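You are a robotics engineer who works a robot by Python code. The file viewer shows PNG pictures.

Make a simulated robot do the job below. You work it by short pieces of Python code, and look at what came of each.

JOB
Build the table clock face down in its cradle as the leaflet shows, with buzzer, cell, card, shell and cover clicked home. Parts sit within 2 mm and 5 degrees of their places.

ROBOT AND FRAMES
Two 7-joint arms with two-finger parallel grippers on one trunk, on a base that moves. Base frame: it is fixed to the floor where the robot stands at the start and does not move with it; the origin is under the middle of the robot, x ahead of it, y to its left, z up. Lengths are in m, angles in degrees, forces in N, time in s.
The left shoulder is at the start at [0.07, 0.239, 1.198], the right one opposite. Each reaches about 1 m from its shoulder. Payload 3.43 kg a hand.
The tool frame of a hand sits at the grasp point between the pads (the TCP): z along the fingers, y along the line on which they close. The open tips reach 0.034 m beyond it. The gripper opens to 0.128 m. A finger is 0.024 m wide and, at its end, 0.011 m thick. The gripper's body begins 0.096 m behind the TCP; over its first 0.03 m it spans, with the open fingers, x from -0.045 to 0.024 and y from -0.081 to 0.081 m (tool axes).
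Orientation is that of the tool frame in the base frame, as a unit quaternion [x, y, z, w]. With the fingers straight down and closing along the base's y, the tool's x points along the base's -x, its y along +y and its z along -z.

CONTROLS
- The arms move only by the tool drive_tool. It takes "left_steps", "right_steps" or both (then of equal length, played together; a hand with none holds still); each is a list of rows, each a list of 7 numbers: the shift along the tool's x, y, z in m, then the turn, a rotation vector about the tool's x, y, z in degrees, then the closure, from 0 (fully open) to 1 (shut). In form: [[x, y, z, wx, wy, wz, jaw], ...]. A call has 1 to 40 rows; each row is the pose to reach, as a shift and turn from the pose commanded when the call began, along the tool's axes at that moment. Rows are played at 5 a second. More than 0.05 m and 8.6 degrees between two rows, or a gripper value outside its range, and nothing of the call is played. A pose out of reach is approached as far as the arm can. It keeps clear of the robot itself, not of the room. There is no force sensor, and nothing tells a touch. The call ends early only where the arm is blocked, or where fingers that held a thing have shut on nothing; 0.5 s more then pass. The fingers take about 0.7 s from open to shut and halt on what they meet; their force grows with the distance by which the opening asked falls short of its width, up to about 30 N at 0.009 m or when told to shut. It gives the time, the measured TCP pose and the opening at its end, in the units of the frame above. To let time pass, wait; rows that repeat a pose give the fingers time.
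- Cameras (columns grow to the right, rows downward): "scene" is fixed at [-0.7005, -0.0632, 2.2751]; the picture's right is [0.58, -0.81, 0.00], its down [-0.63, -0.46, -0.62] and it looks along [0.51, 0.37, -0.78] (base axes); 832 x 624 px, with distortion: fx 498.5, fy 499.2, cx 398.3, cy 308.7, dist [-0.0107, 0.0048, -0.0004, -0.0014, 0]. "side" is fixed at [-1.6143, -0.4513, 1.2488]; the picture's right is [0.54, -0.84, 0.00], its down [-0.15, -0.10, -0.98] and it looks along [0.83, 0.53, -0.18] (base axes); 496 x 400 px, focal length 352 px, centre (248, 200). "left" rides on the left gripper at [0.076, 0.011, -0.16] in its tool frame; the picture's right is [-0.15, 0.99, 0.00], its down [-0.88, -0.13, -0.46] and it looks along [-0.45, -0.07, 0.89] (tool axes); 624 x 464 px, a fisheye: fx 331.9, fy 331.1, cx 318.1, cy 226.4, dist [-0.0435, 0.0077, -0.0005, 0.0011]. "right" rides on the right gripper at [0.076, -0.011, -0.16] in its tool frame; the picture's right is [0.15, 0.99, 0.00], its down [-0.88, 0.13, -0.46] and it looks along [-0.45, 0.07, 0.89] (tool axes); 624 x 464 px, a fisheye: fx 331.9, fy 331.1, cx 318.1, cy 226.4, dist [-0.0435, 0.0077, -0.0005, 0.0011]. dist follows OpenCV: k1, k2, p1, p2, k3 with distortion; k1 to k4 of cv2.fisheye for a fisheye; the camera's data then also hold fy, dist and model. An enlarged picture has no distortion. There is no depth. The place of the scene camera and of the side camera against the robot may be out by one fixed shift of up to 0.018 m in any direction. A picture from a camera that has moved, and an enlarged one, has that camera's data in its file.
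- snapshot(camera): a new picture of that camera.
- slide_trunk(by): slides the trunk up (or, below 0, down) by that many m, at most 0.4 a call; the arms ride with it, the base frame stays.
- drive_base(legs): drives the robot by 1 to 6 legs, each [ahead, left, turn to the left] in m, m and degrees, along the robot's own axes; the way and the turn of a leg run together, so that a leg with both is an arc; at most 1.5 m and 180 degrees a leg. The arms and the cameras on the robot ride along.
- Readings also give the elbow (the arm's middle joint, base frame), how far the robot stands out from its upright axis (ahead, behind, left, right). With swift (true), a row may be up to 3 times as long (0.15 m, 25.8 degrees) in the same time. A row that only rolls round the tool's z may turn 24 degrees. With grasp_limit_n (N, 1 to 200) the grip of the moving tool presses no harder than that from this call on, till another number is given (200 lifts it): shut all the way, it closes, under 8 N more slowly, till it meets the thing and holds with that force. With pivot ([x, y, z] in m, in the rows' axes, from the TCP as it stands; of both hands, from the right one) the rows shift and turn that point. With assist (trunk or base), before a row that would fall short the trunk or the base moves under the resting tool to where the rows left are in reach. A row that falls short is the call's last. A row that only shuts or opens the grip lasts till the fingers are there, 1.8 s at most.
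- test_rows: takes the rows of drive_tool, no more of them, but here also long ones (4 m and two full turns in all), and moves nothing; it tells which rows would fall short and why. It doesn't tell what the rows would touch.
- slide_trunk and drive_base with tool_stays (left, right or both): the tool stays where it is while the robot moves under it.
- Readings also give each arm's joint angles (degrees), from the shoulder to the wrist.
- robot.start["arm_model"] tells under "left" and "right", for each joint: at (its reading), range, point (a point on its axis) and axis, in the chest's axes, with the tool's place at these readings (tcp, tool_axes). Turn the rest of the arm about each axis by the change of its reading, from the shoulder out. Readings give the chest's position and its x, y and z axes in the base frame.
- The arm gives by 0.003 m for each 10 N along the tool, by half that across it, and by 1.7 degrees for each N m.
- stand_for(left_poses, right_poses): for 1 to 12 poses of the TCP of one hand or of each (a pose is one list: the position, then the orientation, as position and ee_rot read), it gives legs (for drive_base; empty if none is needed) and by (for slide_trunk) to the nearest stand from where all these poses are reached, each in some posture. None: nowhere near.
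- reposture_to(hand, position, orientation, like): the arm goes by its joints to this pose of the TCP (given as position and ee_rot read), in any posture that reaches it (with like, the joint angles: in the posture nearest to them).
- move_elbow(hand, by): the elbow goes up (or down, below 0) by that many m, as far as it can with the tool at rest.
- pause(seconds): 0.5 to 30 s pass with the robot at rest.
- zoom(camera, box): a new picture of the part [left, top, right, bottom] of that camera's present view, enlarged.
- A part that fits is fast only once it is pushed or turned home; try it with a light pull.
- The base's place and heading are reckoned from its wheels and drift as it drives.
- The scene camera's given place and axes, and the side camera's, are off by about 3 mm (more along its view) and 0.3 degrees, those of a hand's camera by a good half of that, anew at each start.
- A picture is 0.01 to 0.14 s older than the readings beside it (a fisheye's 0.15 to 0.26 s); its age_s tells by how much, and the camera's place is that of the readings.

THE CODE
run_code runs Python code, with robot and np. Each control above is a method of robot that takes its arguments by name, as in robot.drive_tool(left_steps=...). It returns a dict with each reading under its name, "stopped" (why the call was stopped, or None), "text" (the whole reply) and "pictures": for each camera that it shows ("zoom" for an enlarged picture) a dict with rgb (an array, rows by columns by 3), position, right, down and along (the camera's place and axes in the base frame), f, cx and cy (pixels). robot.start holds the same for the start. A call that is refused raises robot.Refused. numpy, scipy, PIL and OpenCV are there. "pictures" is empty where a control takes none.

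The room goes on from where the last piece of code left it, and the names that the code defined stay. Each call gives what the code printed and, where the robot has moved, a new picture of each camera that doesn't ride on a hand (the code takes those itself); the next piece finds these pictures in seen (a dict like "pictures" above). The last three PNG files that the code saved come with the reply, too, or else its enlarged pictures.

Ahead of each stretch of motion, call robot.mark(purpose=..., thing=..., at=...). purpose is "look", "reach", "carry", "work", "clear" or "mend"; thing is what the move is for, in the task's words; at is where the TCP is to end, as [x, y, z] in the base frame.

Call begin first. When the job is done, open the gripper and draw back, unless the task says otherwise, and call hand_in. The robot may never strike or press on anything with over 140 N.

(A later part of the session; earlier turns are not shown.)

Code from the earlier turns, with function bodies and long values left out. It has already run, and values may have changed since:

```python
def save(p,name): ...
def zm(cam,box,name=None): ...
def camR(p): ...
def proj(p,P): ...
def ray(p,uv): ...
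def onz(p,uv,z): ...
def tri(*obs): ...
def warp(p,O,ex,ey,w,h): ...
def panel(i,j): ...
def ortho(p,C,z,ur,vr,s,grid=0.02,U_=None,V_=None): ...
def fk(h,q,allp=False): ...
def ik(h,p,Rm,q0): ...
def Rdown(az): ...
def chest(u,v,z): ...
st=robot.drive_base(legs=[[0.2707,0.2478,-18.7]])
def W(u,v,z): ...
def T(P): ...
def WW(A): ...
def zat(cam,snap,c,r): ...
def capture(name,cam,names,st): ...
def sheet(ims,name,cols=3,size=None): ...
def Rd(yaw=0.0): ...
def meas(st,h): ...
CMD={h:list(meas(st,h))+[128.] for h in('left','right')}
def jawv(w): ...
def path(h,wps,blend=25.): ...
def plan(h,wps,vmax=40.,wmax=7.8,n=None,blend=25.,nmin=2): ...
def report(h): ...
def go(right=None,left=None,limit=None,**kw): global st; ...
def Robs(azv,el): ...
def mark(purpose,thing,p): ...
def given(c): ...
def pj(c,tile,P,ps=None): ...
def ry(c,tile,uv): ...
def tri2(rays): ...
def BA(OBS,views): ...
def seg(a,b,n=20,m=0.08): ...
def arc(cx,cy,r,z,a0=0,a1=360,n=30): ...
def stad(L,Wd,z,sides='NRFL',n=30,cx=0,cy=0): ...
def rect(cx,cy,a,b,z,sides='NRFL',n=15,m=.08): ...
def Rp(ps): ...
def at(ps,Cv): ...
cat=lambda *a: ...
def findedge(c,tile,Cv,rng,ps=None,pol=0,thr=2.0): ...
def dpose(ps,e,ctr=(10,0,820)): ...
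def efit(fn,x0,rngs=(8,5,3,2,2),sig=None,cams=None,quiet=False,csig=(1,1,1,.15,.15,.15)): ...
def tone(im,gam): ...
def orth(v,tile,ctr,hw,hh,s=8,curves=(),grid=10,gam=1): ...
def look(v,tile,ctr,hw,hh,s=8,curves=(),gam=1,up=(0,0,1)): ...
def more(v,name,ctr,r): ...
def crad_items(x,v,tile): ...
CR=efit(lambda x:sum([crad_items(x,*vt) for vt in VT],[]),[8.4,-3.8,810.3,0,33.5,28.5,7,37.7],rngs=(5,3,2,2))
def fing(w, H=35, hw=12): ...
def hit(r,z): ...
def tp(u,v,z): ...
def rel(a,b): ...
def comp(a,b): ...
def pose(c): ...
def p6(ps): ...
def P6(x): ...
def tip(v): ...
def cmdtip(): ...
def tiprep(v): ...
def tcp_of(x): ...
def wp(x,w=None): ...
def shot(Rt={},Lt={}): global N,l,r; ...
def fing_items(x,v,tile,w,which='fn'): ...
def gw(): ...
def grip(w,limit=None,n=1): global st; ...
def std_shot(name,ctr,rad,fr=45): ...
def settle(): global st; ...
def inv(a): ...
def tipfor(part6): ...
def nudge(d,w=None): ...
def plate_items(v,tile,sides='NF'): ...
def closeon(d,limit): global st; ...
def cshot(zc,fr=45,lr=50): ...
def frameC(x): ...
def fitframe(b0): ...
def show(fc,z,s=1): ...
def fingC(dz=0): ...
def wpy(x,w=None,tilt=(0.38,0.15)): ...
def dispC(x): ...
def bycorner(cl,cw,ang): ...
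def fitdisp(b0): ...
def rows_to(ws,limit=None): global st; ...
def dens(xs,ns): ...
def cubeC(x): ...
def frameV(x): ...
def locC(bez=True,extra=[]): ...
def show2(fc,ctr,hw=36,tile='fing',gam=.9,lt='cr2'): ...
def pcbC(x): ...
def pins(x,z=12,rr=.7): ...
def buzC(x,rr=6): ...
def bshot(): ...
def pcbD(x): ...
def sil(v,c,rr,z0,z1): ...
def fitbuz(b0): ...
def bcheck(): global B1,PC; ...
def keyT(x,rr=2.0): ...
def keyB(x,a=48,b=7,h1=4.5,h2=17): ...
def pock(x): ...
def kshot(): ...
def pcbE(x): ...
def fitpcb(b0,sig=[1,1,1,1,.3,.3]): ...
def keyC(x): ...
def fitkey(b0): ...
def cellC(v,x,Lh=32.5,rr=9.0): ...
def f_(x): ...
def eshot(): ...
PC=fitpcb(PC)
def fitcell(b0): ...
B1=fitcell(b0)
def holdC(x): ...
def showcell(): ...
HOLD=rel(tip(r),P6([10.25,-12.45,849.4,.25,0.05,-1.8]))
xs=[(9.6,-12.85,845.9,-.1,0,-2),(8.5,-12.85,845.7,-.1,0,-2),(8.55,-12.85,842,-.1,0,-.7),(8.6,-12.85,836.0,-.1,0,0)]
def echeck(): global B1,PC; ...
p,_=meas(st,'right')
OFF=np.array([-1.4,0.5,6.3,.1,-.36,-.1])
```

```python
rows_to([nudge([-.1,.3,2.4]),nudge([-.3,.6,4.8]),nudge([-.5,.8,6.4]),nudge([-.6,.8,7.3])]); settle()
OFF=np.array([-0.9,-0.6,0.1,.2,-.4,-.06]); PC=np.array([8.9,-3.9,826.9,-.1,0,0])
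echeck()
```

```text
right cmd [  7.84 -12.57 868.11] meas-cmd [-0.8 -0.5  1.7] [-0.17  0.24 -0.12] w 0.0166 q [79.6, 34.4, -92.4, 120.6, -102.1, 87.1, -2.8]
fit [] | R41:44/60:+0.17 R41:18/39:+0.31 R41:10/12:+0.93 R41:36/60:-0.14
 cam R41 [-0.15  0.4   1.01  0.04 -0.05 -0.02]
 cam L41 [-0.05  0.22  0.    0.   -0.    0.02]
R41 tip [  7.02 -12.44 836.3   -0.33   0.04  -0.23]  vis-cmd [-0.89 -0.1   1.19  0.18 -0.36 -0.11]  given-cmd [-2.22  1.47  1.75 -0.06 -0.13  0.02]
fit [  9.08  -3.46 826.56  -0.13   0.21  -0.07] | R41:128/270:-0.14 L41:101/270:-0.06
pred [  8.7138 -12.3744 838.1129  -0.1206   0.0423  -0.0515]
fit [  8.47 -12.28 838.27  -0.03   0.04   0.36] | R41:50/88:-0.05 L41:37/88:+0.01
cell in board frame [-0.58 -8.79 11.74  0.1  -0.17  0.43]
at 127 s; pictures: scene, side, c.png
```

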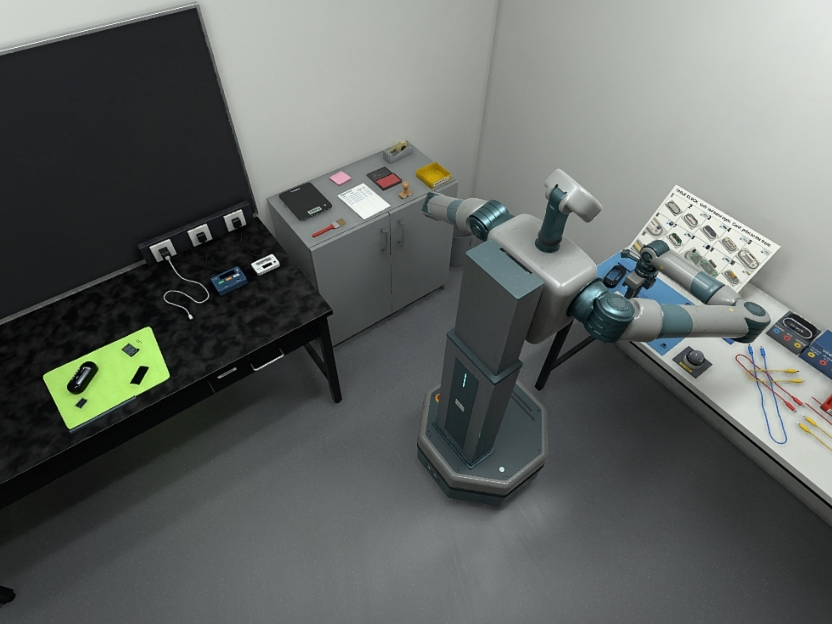

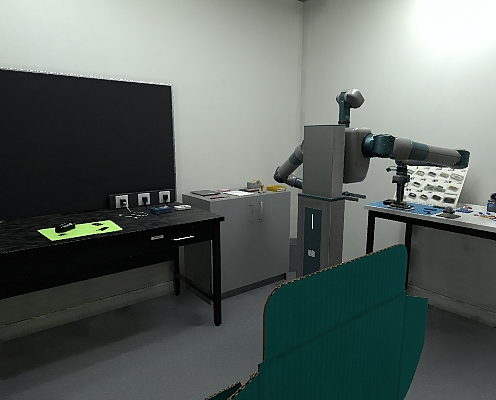

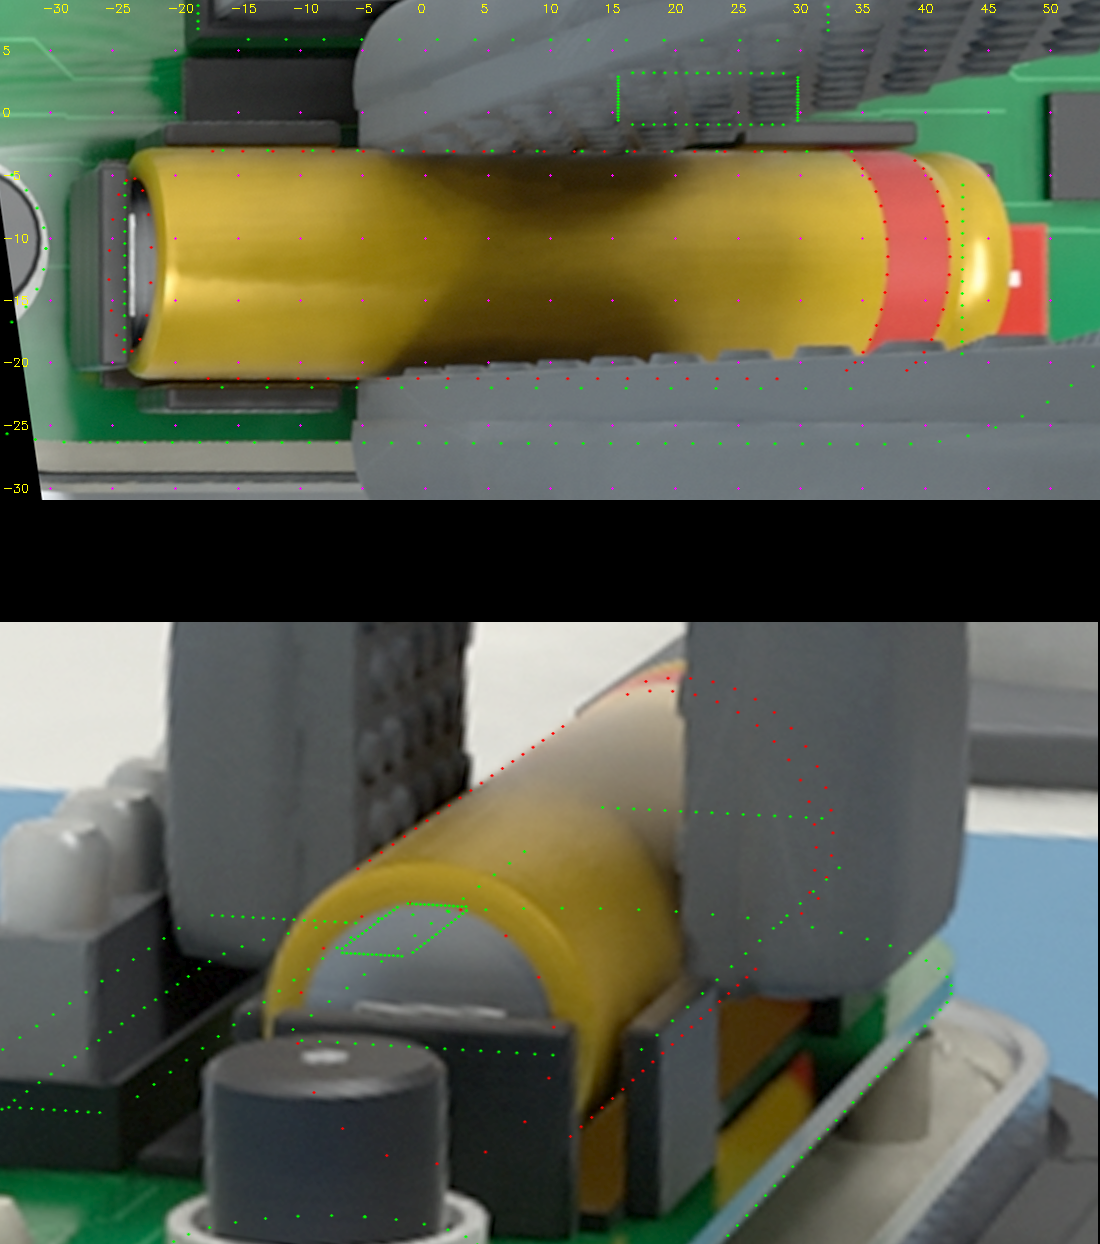

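```python
rows_to([nudge([0,-.1,-1]),nudge([0,-.3,-2]),nudge([0,-.45,-2.8])])
mark('clear','cell',tp(7,-14,865))
rows_to([nudge([0,-.3,0],20.6),nudge([0,-.6,0],20.6)])
CA=np.array([196,-27.4,818,0])
def cardC(x): return cat(at(x,rect(0,0,11,.9,0,'NF',m=0)),at(x,seg((-5.5,0,0),(-5.5,0,-15),16,0)),at(x,seg((5.5,0,0),(5.5,0,-15),16,0)))
hd=at(CA,rect(0,0,19.2,9.2,-9.2,m=0))
VT=[('R0','card'),('R15','card'),('R11','card'),('R36','card'),('L1','card'),('L0','card')]
sheet([look(v,t,CA[:3]-[0,0,7],14,12,16,[cardC(CA),hd],gam=.6,up=(0,1,0) if v in('R0','R15') else (0,0,1)) for v,t in VT],'a.png',3)
```

```text
right cmd [  7.84 -13.02 865.31] meas-cmd [ 0.4 -1.2  2.4] [ 0.08  0.2  -0.12] w 0.0166 q [79.3, 34.5, -92.5, 120.6, -102.5, 87.0, -2.7]
right cmd [  7.84 -13.62 865.31] meas-cmd [-1.7 -1.2  1.6] [-0.08  0.17 -0.12] w 0.0208 q [79.3, 34.4, -92.6, 120.7, -102.6, 87.0, -2.6]
at 129 s; pictures: scene, side, a.png
```

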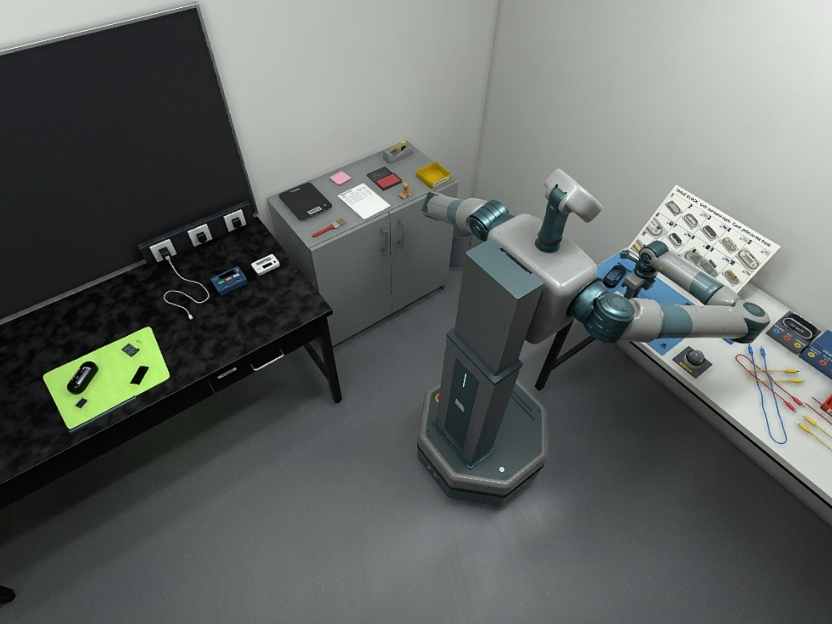

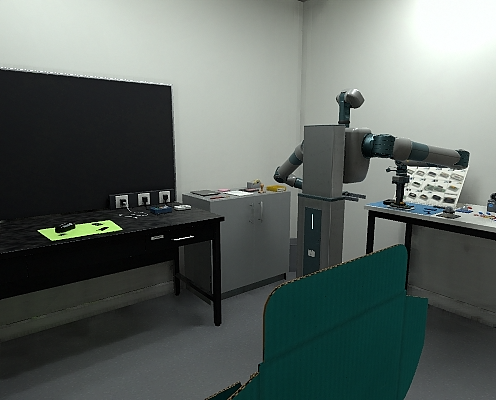

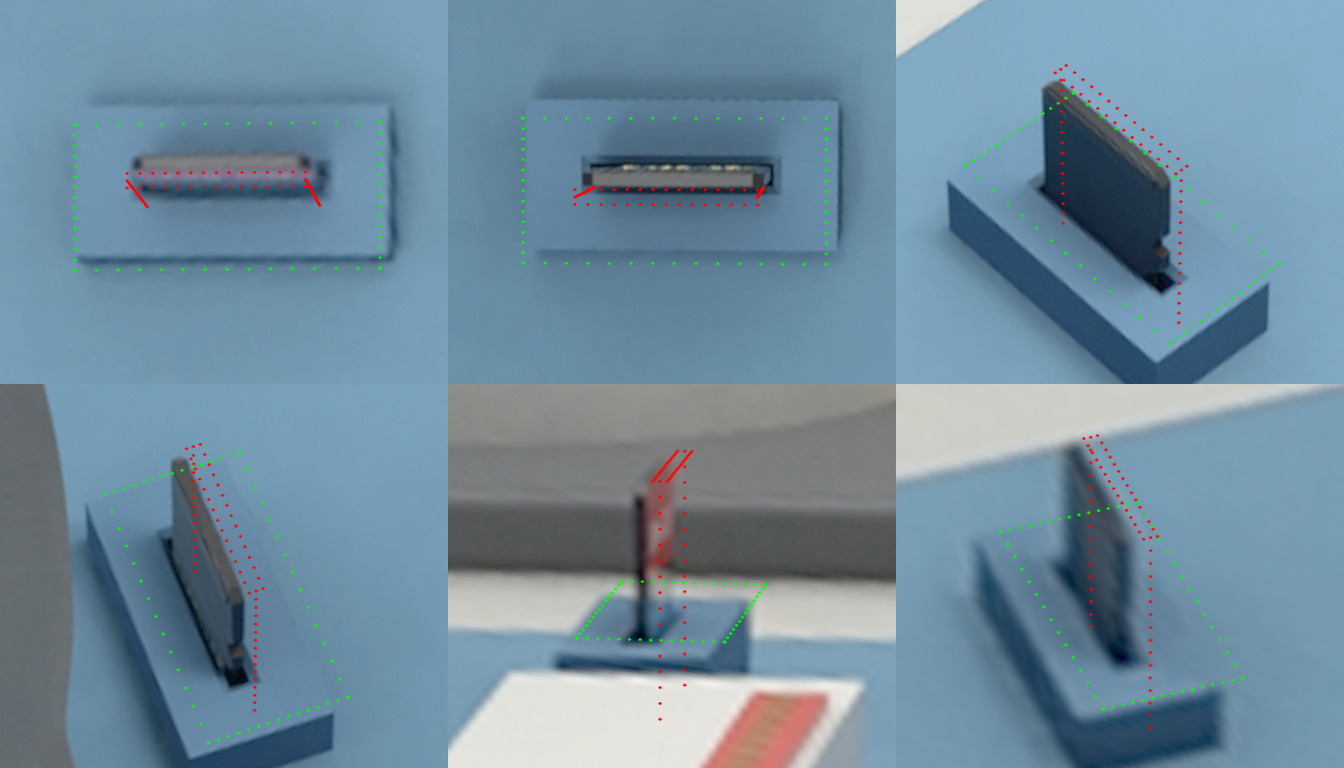

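```python
CA=np.array([196.5,-26.3,817.1,0])
OFF=np.array([-0.7,-1.0,0.4,0.0,-.4,-.15])
mark('reach','card',tp(CA[0]+5,CA[1],815))
go(right=[nudge([0,0,26]),wp((CA[0]+5,CA[1],850,0),10),wp((CA[0]+5,CA[1],819,0),10)],vmax=35,blend=9); settle()
shot({'card':((196,-26,812),20)},{'cr2':((8,-2,828),50),'card':((196,-26,815),45)})
def standC(x): return at(x,rect(0,0,19.3,9.3,-9.4))
efit(lambda x:[(r,'card',standC(CA)),(r,'card',at(CA,rect(0,0,11,1,0,'NF')))],[],rngs=(12,8,6,4,3,2),cams=[r],csig=(2,2,.3,.1,.1,.1))
efit(lambda x:crad_items(CR,l,'cr2')[2:3],[],rngs=(3,2),cams=[l],csig=(.2,.2,.2,.02,.02,.02))
tiprep(r)
PC=efit(lambda x:[(l,'cr2',pcbD(x))],[8.9,-3.9,825.8,-.1,0,0],rngs=(4,3,2),sig=[.5,1,1,.3,.2,.2])
fc=[cardC(CA),standC(CA)]+fingC()
sheet([look(r,'card',CA[:3]-[0,0,4],16,14,18,fc,gam=.6),look(l,'card',CA[:3],16,14,18,fc,gam=.6),look(l,'cr2',(8,-4,828),44,32,6.5,[pcbD(PC)],gam=.7),look(l,'card',CA[:3],16,12,18,gam=.6)],'c.png',2)
```

```text
right cmd [202.29 -25.53 851.6 ] meas-cmd [ 1.  -1.3  0.2] [-0.11  0.06 -0.12] w 0.011 q [77.3, 61.3, -92.9, 123.8, -103.2, 81.4, -26.4]
t 132.1 rows 11
fit [] | R42:25/60:-0.05 R42:29/30:+0.41
 cam R42 [-0.02  0.3   0.01 -0.   -0.    0.01]
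fit [] | L42:49/58:-0.02
 cam L42 [ 0.07 -0.08  0.08  0.   -0.01 -0.01]
R42 tip [201.49 -25.99 819.01   0.01  -0.    -0.  ]  vis-cmd [-0.71 -0.69  0.41  0.01 -0.4  -0.15]  given-cmd [-1.25 -0.55 -0.63 -0.   -0.16  0.05]
fit [  8.77  -4.59 825.72  -0.16   0.04  -0.09] | L42:88/150:-0.06
at 133 s; pictures: scene, side, c.png
```

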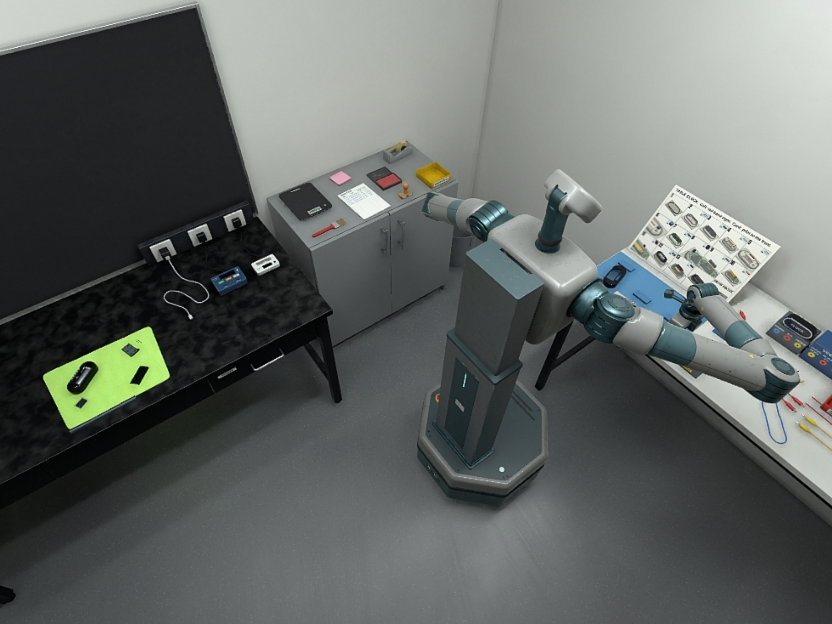

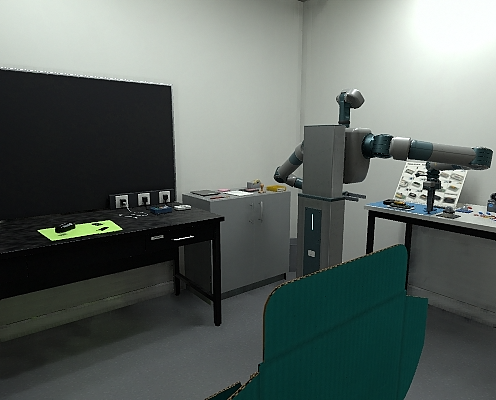

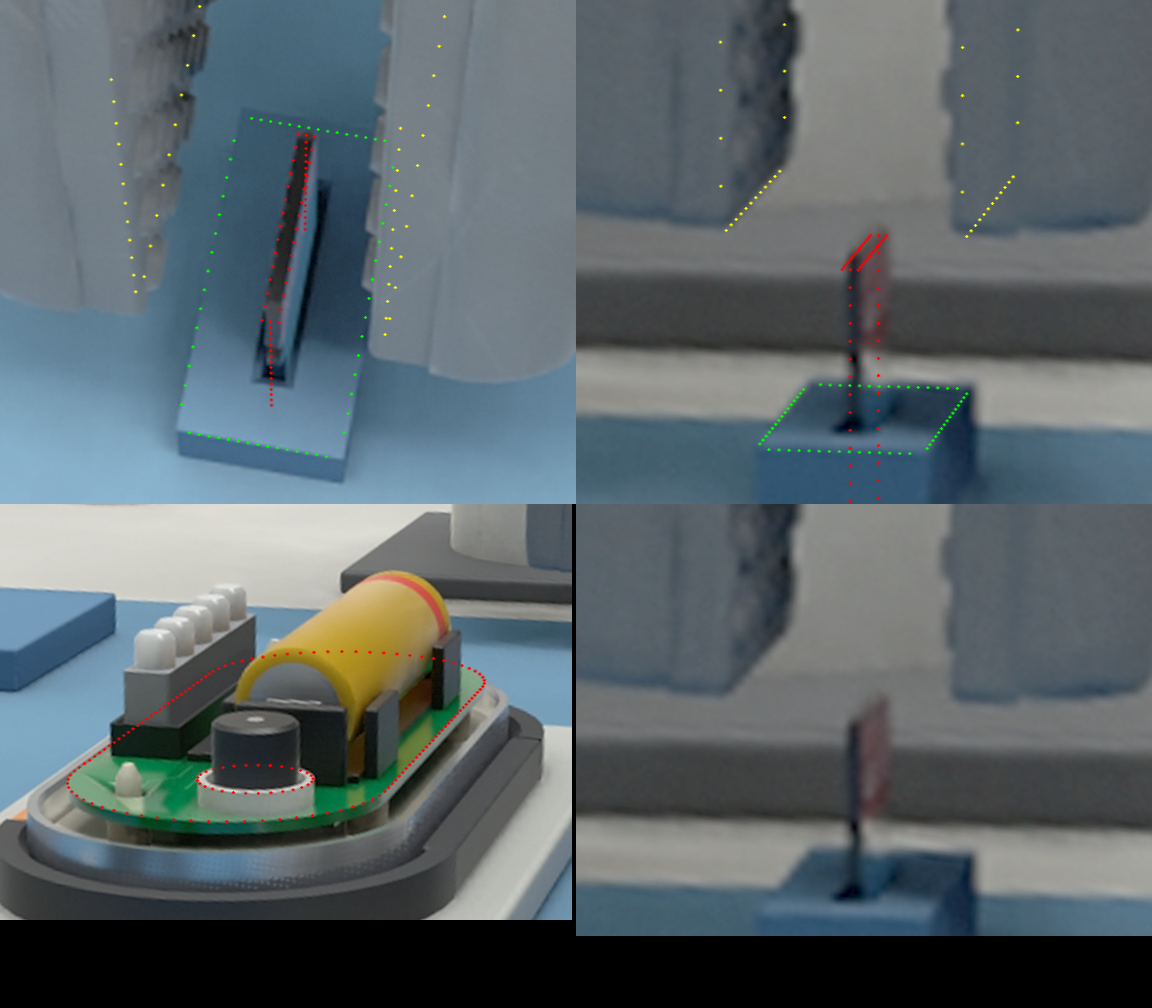

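```python
OFF=p6(tip(r))-p6(cmdtip())
rows_to([nudge([0,-.4,-1.6],7),nudge([0,-.5,-3.0],6),nudge([0,-.5,-3.95],6)])
closeon([0,0,0],10)
shot({'card':((196,-26,812),20)},{'cr2':((8,-2,828),50),'card':((196,-26,815),45)})
efit(lambda x:[(r,'card',at(CA,rect(0,0,19.3,9.3,-9.4,'L')))],[],rngs=(8,6,4,3,2),cams=[r],csig=(1,1,.3,.1,.1,.1))
tiprep(r)
fc=[cardC(CA),standC(CA)]+fingC()
sheet([look(r,'card',CA[:3]-[0,0,4],16,14,18,fc,gam=.6),look(l,'card',CA[:3],16,14,18,fc,gam=.6)],'c.png',2)
```

```text
right cmd [202.29 -26.03 847.65] meas-cmd [-0.3 -2.2  1.3] [-0.2   0.13 -0.12] w 0.0054 q [77.0, 61.2, -93.0, 123.7, -103.6, 81.2, -26.3]
grip 0.0 None 133.9
fit [] | R43:15/15:-0.06
 cam R43 [ 0.17 -0.    0.   -0.   -0.01  0.  ]
R43 tip [201.68 -26.49 815.07   0.01  -0.    -0.01]  vis-cmd [-0.52 -0.69  0.42  0.01 -0.4  -0.16]  given-cmd [-1.46  0.33 -0.09  0.04 -0.35  0.11]
at 134 s; pictures: scene, side, c.png
```

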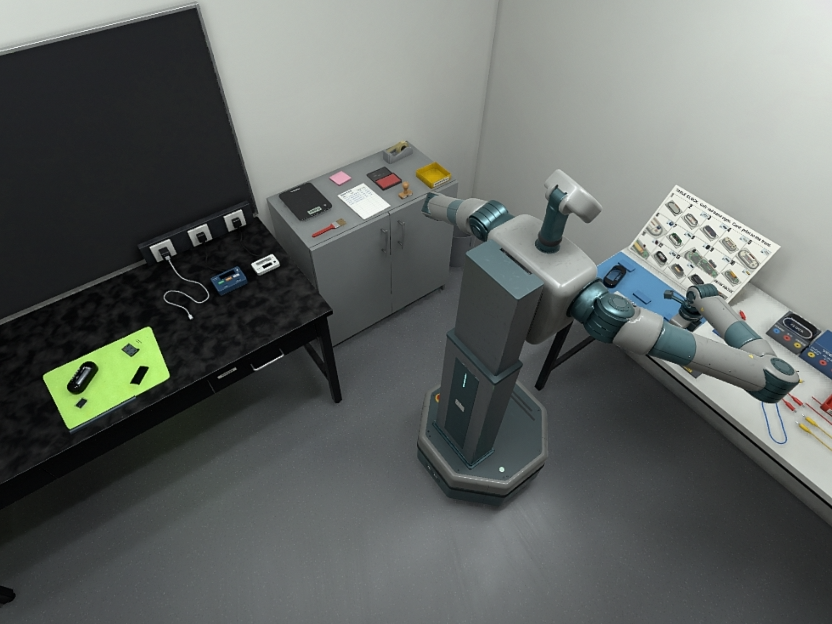

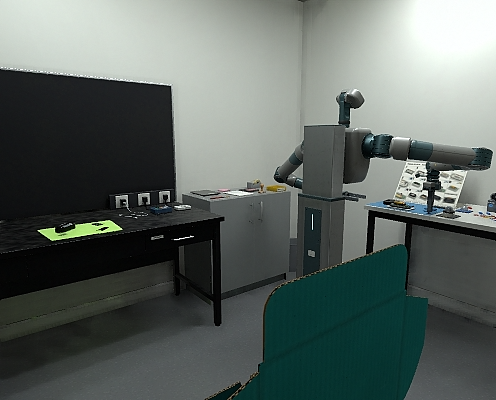

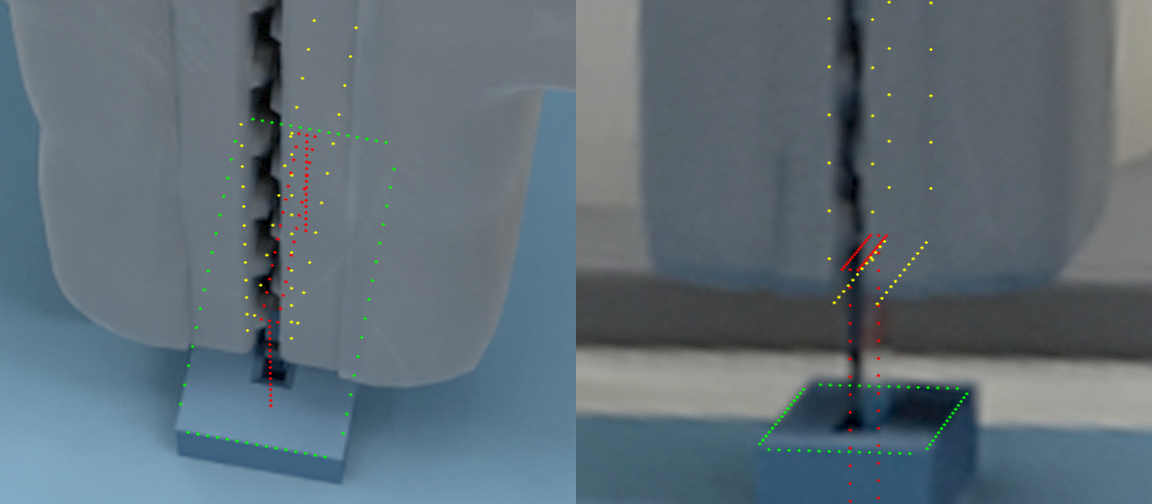

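```python
HOLD=rel(P6([201.6,-26.45,815.2,0]),P6([196.5,-26.45,817.5,0]))
sl=at(PC,np.array([15.1,5.1,7.1]))
mark('carry','card',tp(sl[0]+5,sl[1],844.5))
rows_to([nudge([0,0,z]) for z in(1.5,4,7,13,22,32,40,44)])
shot({'card':((196,-26,852),20)},{'cr2':((8,-2,828),50),'card':((196,-26,855),45)})
b0=p6(comp(tip(r),HOLD)); fc=[cardC(b0)]
sheet([look(r,'card',b0[:3]-[0,0,7],16,14,18,fc,gam=.6),look(l,'card',b0[:3]-[0,0,7],16,14,18,fc,gam=.6)],'c.png',2)
```

```text
right cmd [202.29 -26.03 891.65] meas-cmd [-1.2 -2.8  1.1] [-0.2   0.13  0.04] w 0.0001 q [81.6, 62.0, -91.5, 125.4, -98.6, 84.6, -26.1]
at 136 s; pictures: scene, side, c.png
```

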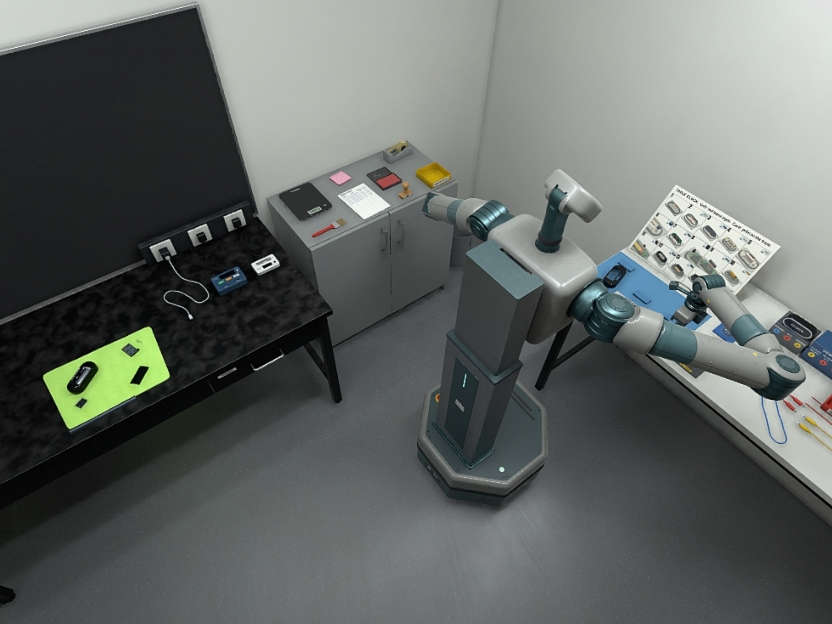

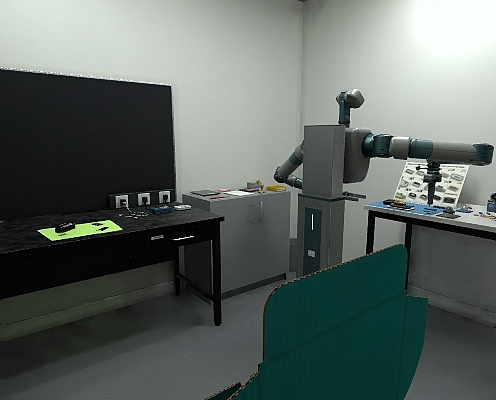

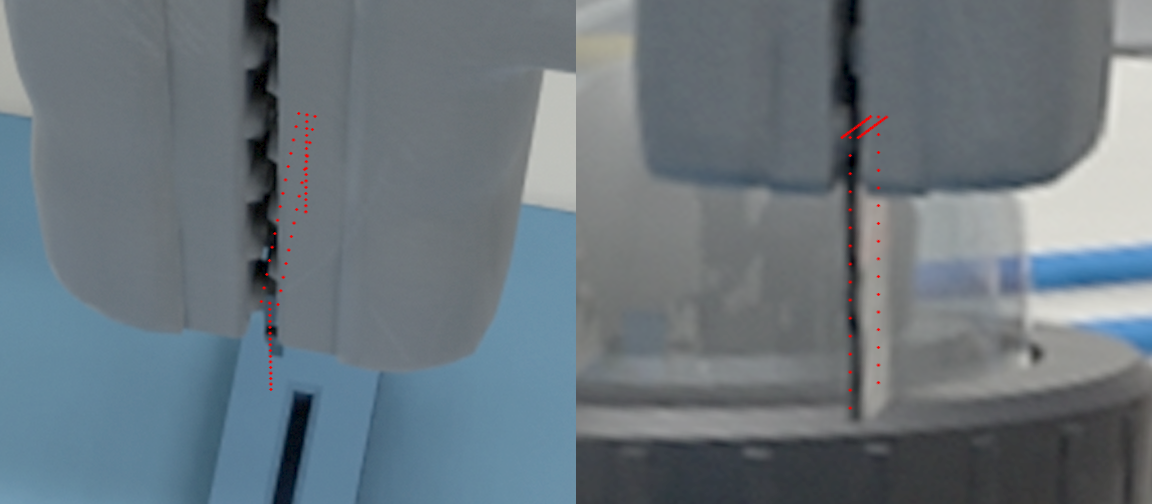

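```python
up=nudge([-30,5,6]); OFF=np.array([-1.3,-0.8,0.6,0.2,-0.42,-0.1]); t=tipfor([sl[0],sl[1],sl[2]+3.5+15,PC[3],0,0])
go(right=[up,wp(t+[0,0,15,0,0,0]),wp(t)],vmax=28,blend=7); settle()
def dshot(): shot({'cradle':((8,-2,824),80),'fing':((18,0,836),16)},{'cr2':((8,-2,830),50),'near':((22,0,840),30)}); locC()
dshot(); PC=fitpcb(PC); sl=at(PC,np.array([15.1,5.1,7.1])); b0=p6(comp(tip(r),HOLD)); print('slot',sl,'pred',b0)
def slotC(x): return cat(at(x,rect(15.1,5.1,14.6,4.2,7.1,m=0)),at(x,rect(15.1,5.1,11.6,1.3,6.4,m=0)))
def showcard(b): 
    fc=[cardC(b),slotC(PC)]
    sheet([orth(r,'fing',(18,0,833),9,7,32,fc,gam=.7,grid=2),orth(r,'fing',(18,0,833),9,7,32,gam=.7,grid=0),look(l,'near',(22,0,841),13,10,22,fc,gam=.6),look(l,'near',(22,0,841),13,10,22,gam=.6)],'c.png',2)
showcard(b0)
```

```text
right cmd [ 30.33   1.   881.44] meas-cmd [-0.5 -0.6  1.5] [-0.06  0.21 -0.43] w 0.0001 q [81.3, 37.4, -91.6, 119.7, -99.8, 87.0, -6.8]
t 138.3 rows 10
fit [] | R45:60/60:+0.26 R45:67/84:+0.08 R45:41/84:+0.01 R45:48/60:-0.21
 cam R45 [-0.72  0.4   0.98  0.06 -0.   -0.2 ]
 cam L45 [-0.07  0.05 -0.16 -0.    0.01  0.01]
R45 tip [ 28.31   0.78 850.04  -0.36   0.06  -0.01]  vis-cmd [-1.96 -0.47  1.6   0.   -0.36 -0.11]  given-cmd [-2.21 -1.21  0.95 -0.13 -0.35  0.21]
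fit [  8.51  -4.71 825.6   -0.01  -0.19   0.05] | R45:173/270:+0.13 L45:149/270:+0.03
slot [ 23.6123   0.4164 832.6729] pred [ 23.2103   0.805  852.3419  -0.3568   0.0566  -0.0051]
at 139 s; pictures: scene, side, c.png
```

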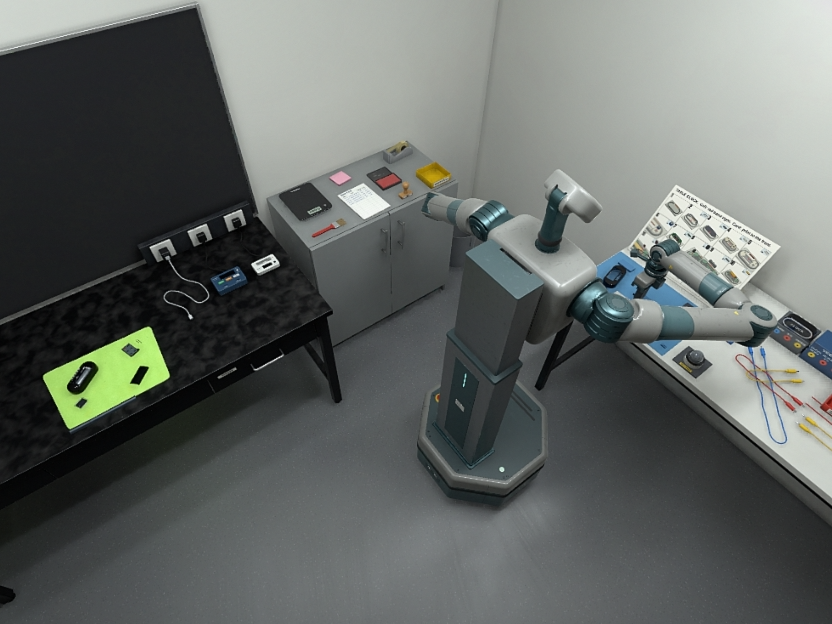

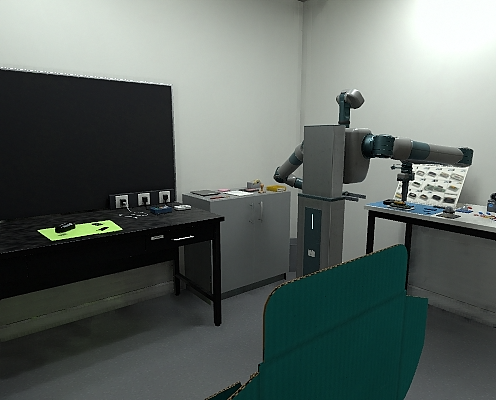

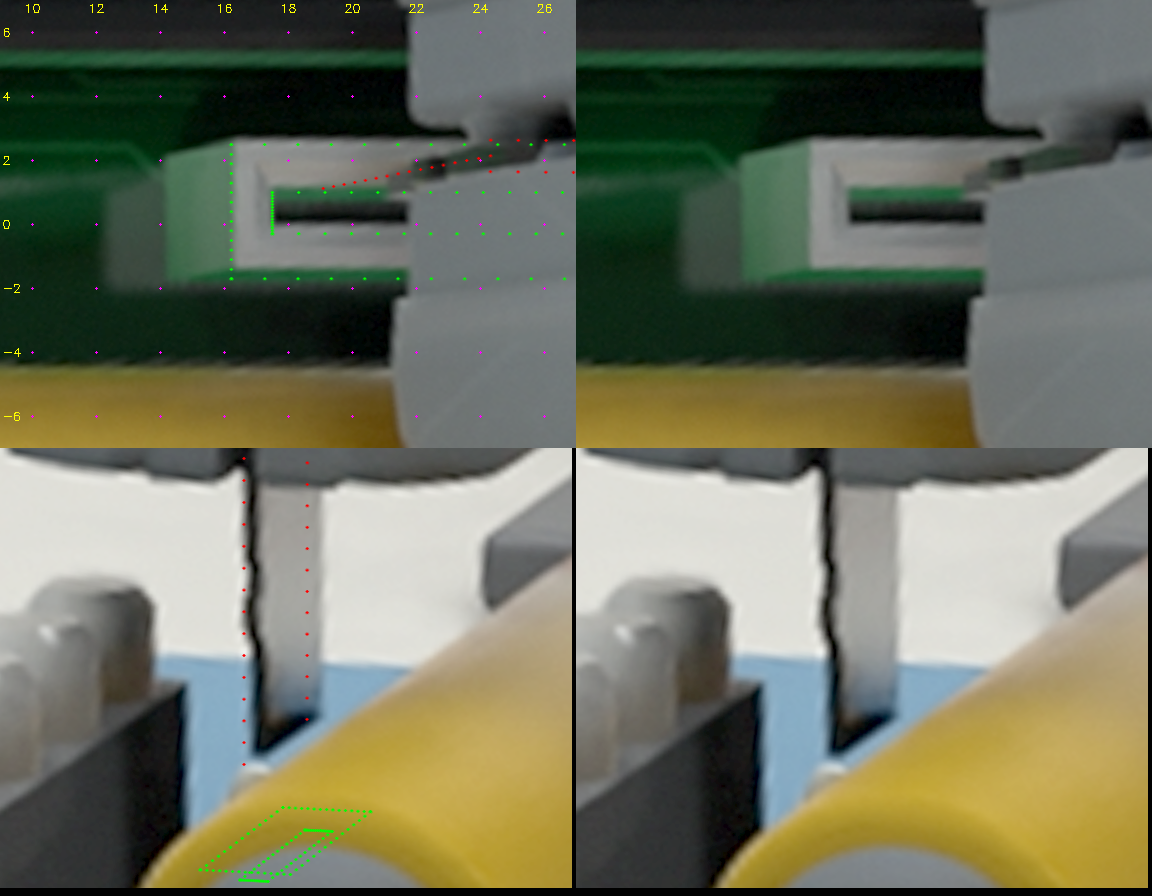

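```python
HOLD=rel(tip(r),P6([23.9,.88,852.35,-.36,0,0])); OFF=p6(tip(r))-p6(cmdtip())
rows_to([nudge([-.15,-.2,-1.5,.2]),nudge([-.2,-.25,-3,.3]),nudge([-.2,-.25,-4.2,.3]),nudge([-.2,-.25,-5.1,.3]),nudge([-.2,-.25,-5.9,.3])]); settle()
dshot(); PC=fitpcb(PC); sl=at(PC,np.array([15.1,5.1,7.1])); b0=p6(comp(tip(r),HOLD)); print('slot',sl,'pred',b0)
showcard(b0)
```

```text
right cmd [ 30.13   0.75 875.54] meas-cmd [-1.3 -1.9  2.4] [ 0.31 -0.06  0.  ] w 0.0001 q [80.8, 37.2, -92.1, 119.8, -100.9, 86.8, -7.0]
fit [] | R46:60/60:+0.36 R46:65/83:-0.01 R46:37/83:+0.04 R46:48/60:-0.20
 cam R46 [ 0.07  0.04  0.21  0.04 -0.03  0.11]
 cam L46 [ 0.04 -0.09  0.04 -0.   -0.   -0.01]
R46 tip [ 28.26   0.84 844.4    0.05   0.09  -0.04]  vis-cmd [-1.81 -0.15  1.86  0.11 -0.33 -0.14]  given-cmd [-3.05 -0.62 -0.11  0.13  0.04 -0.06]
fit [  8.68  -4.4  825.37   0.    -0.2    0.16] | R46:171/270:+0.13 L46:139/270:+0.05
slot [ 23.798    0.7262 832.409 ] pred [ 23.8457   0.9141 846.7054   0.0498   0.0383  -0.0318]
at 141 s; pictures: scene, side, c.png
```

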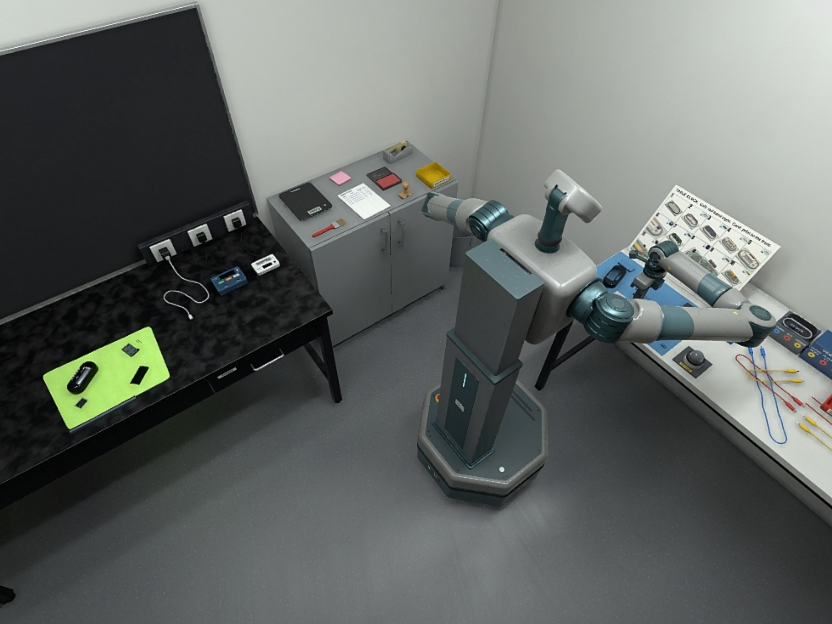

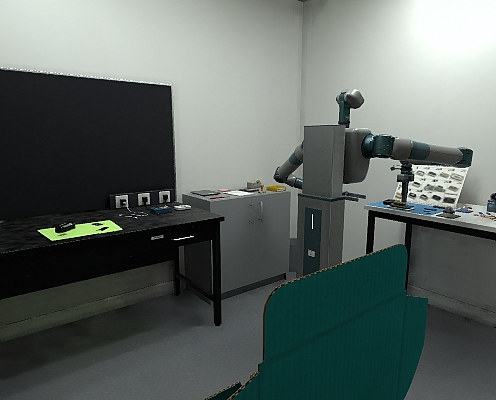

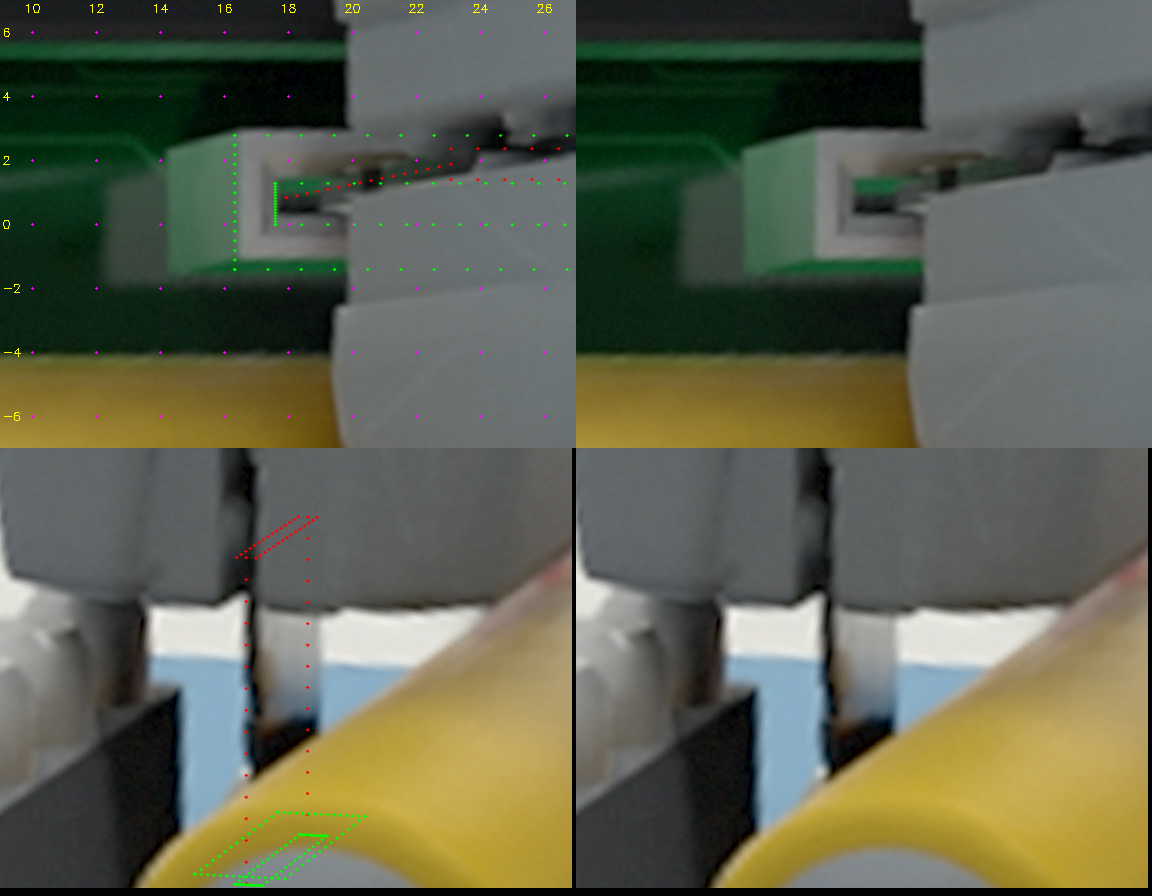

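```python
OFF=p6(tip(r))-p6(cmdtip()); OFF[2]-=0.2
cb=at(b0,np.array([0,0,-15.]))
rows_to(dens([tipfor(bycorner((0,0,-15),cb+[0,0,-.5],(0,-4,0)))],[4]))
grip(3.8)
dshot(); PC=fitpcb(PC); sl=at(PC,np.array([15.1,5.1,7.1])); print('slot',sl)
showcard(np.r_[sl[0],sl[1]+.2,PC[2]+16,0])
```

```text
right cmd [ 30.15   3.97 875.15] meas-cmd [-0.5 -1.   2.6] [-0.13  0.16  0.2 ] w 0.0001 q [80.7, 36.6, -91.5, 115.9, -96.3, 87.3, -10.6]
grip 0.0044 None 142.5
fit [] | R47:60/60:+0.32 R47:66/85:-0.04 R47:11/85:+0.05 R47:47/60:-0.41
 cam R47 [ 0.14 -0.52  0.05 -0.02 -0.03  0.05]
 cam L47 [-0.01 -0.01 -0.03 -0.    0.   -0.  ]
R47 tip [ 28.5    1.22 843.96   0.05  -3.96  -0.04]  vis-cmd [-1.57 -0.67  1.75  0.16 -0.34 -0.17]  given-cmd [-1.64 -0.41  1.81  0.2  -0.17  0.01]
fit [  9.03  -4.08 825.54  -0.18  -0.16   0.02] | R47:202/270:+0.05 L47:146/270:-0.09
slot [ 24.1496   0.993  832.6148]
at 143 s; pictures: scene, side, c.png
```

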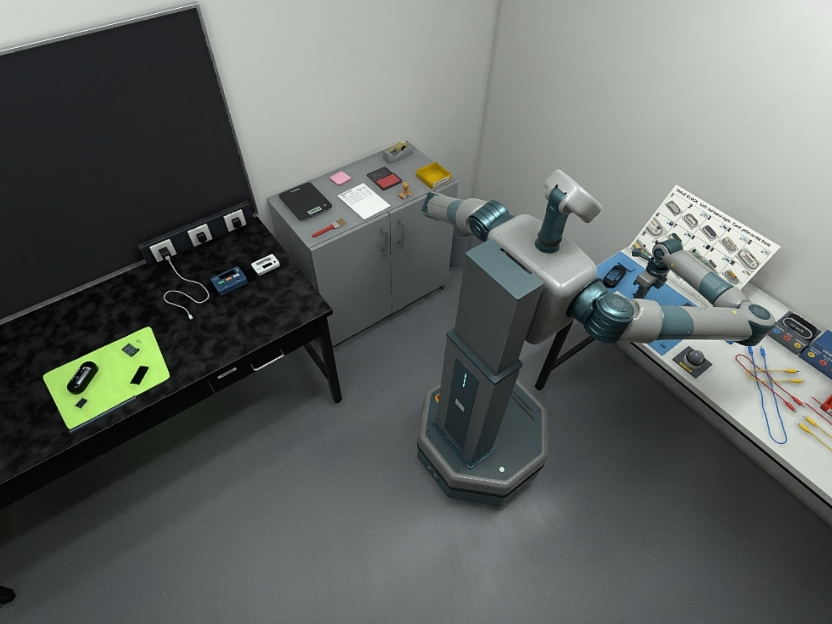

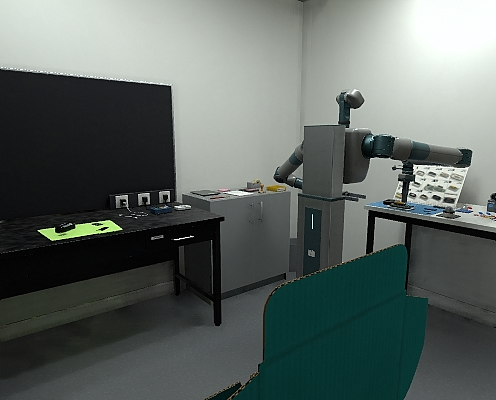

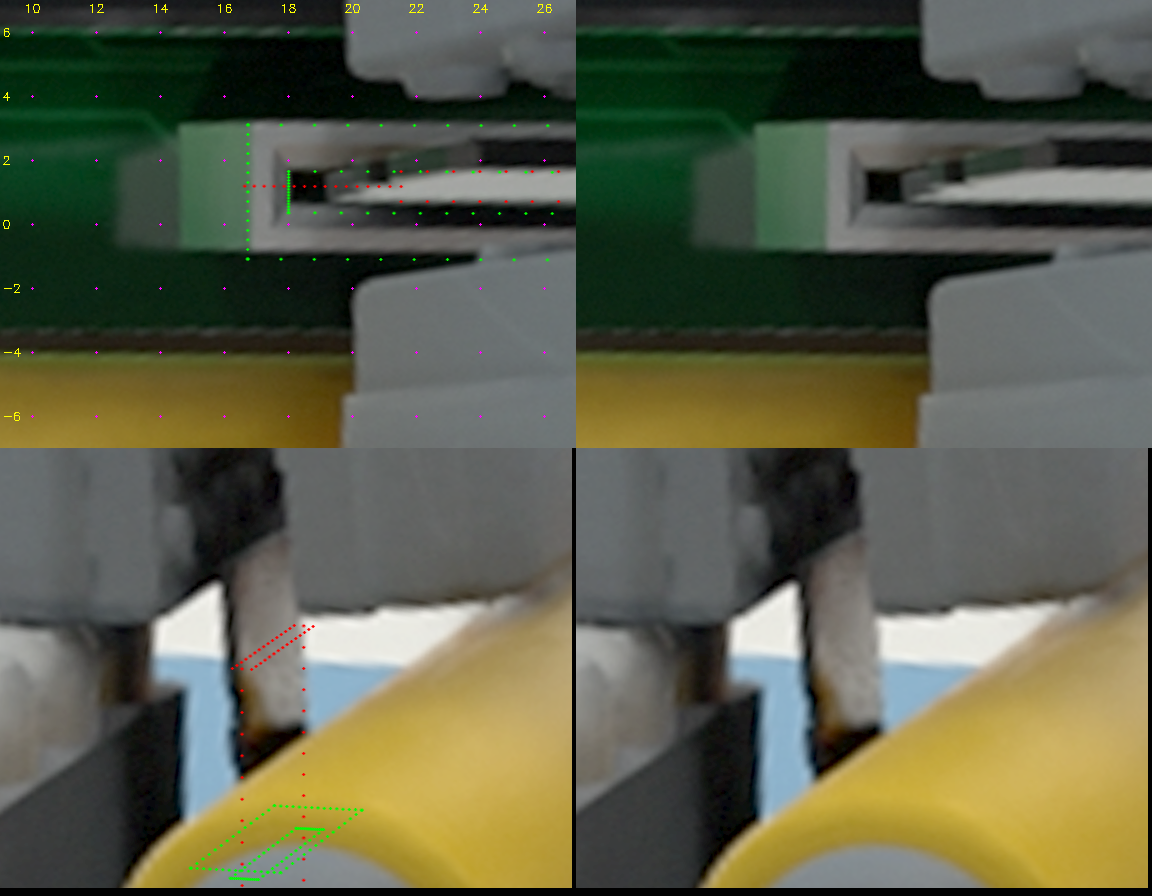

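```python
OFF=p6(tip(r))-p6(cmdtip())
mark('work','card',tp(28,13.7,841.5))
go(right=[wp((28.4,1.6,848.3,0,-3.6,0)),wp((28,14.4,848.3,0,0,0),14),wp((28,14.4,846.8,0,0,0),14)],vmax=5,blend=.8); settle()
dshot(); PC=fitpcb(PC); sl=at(PC,np.array([15.1,5.1,7.1])); print('slot',sl,gw())
showcard(np.r_[sl[0],sl[1]+1.2,846,0,-4.5,0])
```

```text
right cmd [ 29.67  14.87 878.05] meas-cmd [-1.1  0.1  2. ] [-0.14  0.11  0.2 ] w 0.0123 q [81.1, 36.7, -91.5, 117.0, -99.8, 86.8, -9.4]
t 144.2 rows 7
fit [] | R48:45/60:+0.14 R48:73/85:-0.01 R48:10/85:-0.15 R48:49/60:-0.21
 cam R48 [-0.22  0.23 -0.55  0.    0.03  0.11]
 cam L48 [-0.02  0.11  0.01  0.   -0.    0.01]
R48 tip [ 27.66  14.78 846.21   0.11   0.     0.03]  vis-cmd [-1.91 -0.29  1.16  0.27 -0.34 -0.14]  given-cmd [-1.25  1.24  1.08  0.31 -0.14 -0.09]
fit [  8.99  -4.1  825.71  -0.19  -0.09  -0.06] | R48:197/270:+0.07 L48:144/270:-0.10
slot [ 24.1031   0.9593 832.8143] 12.3
at 145 s; pictures: scene, side, c.png
```

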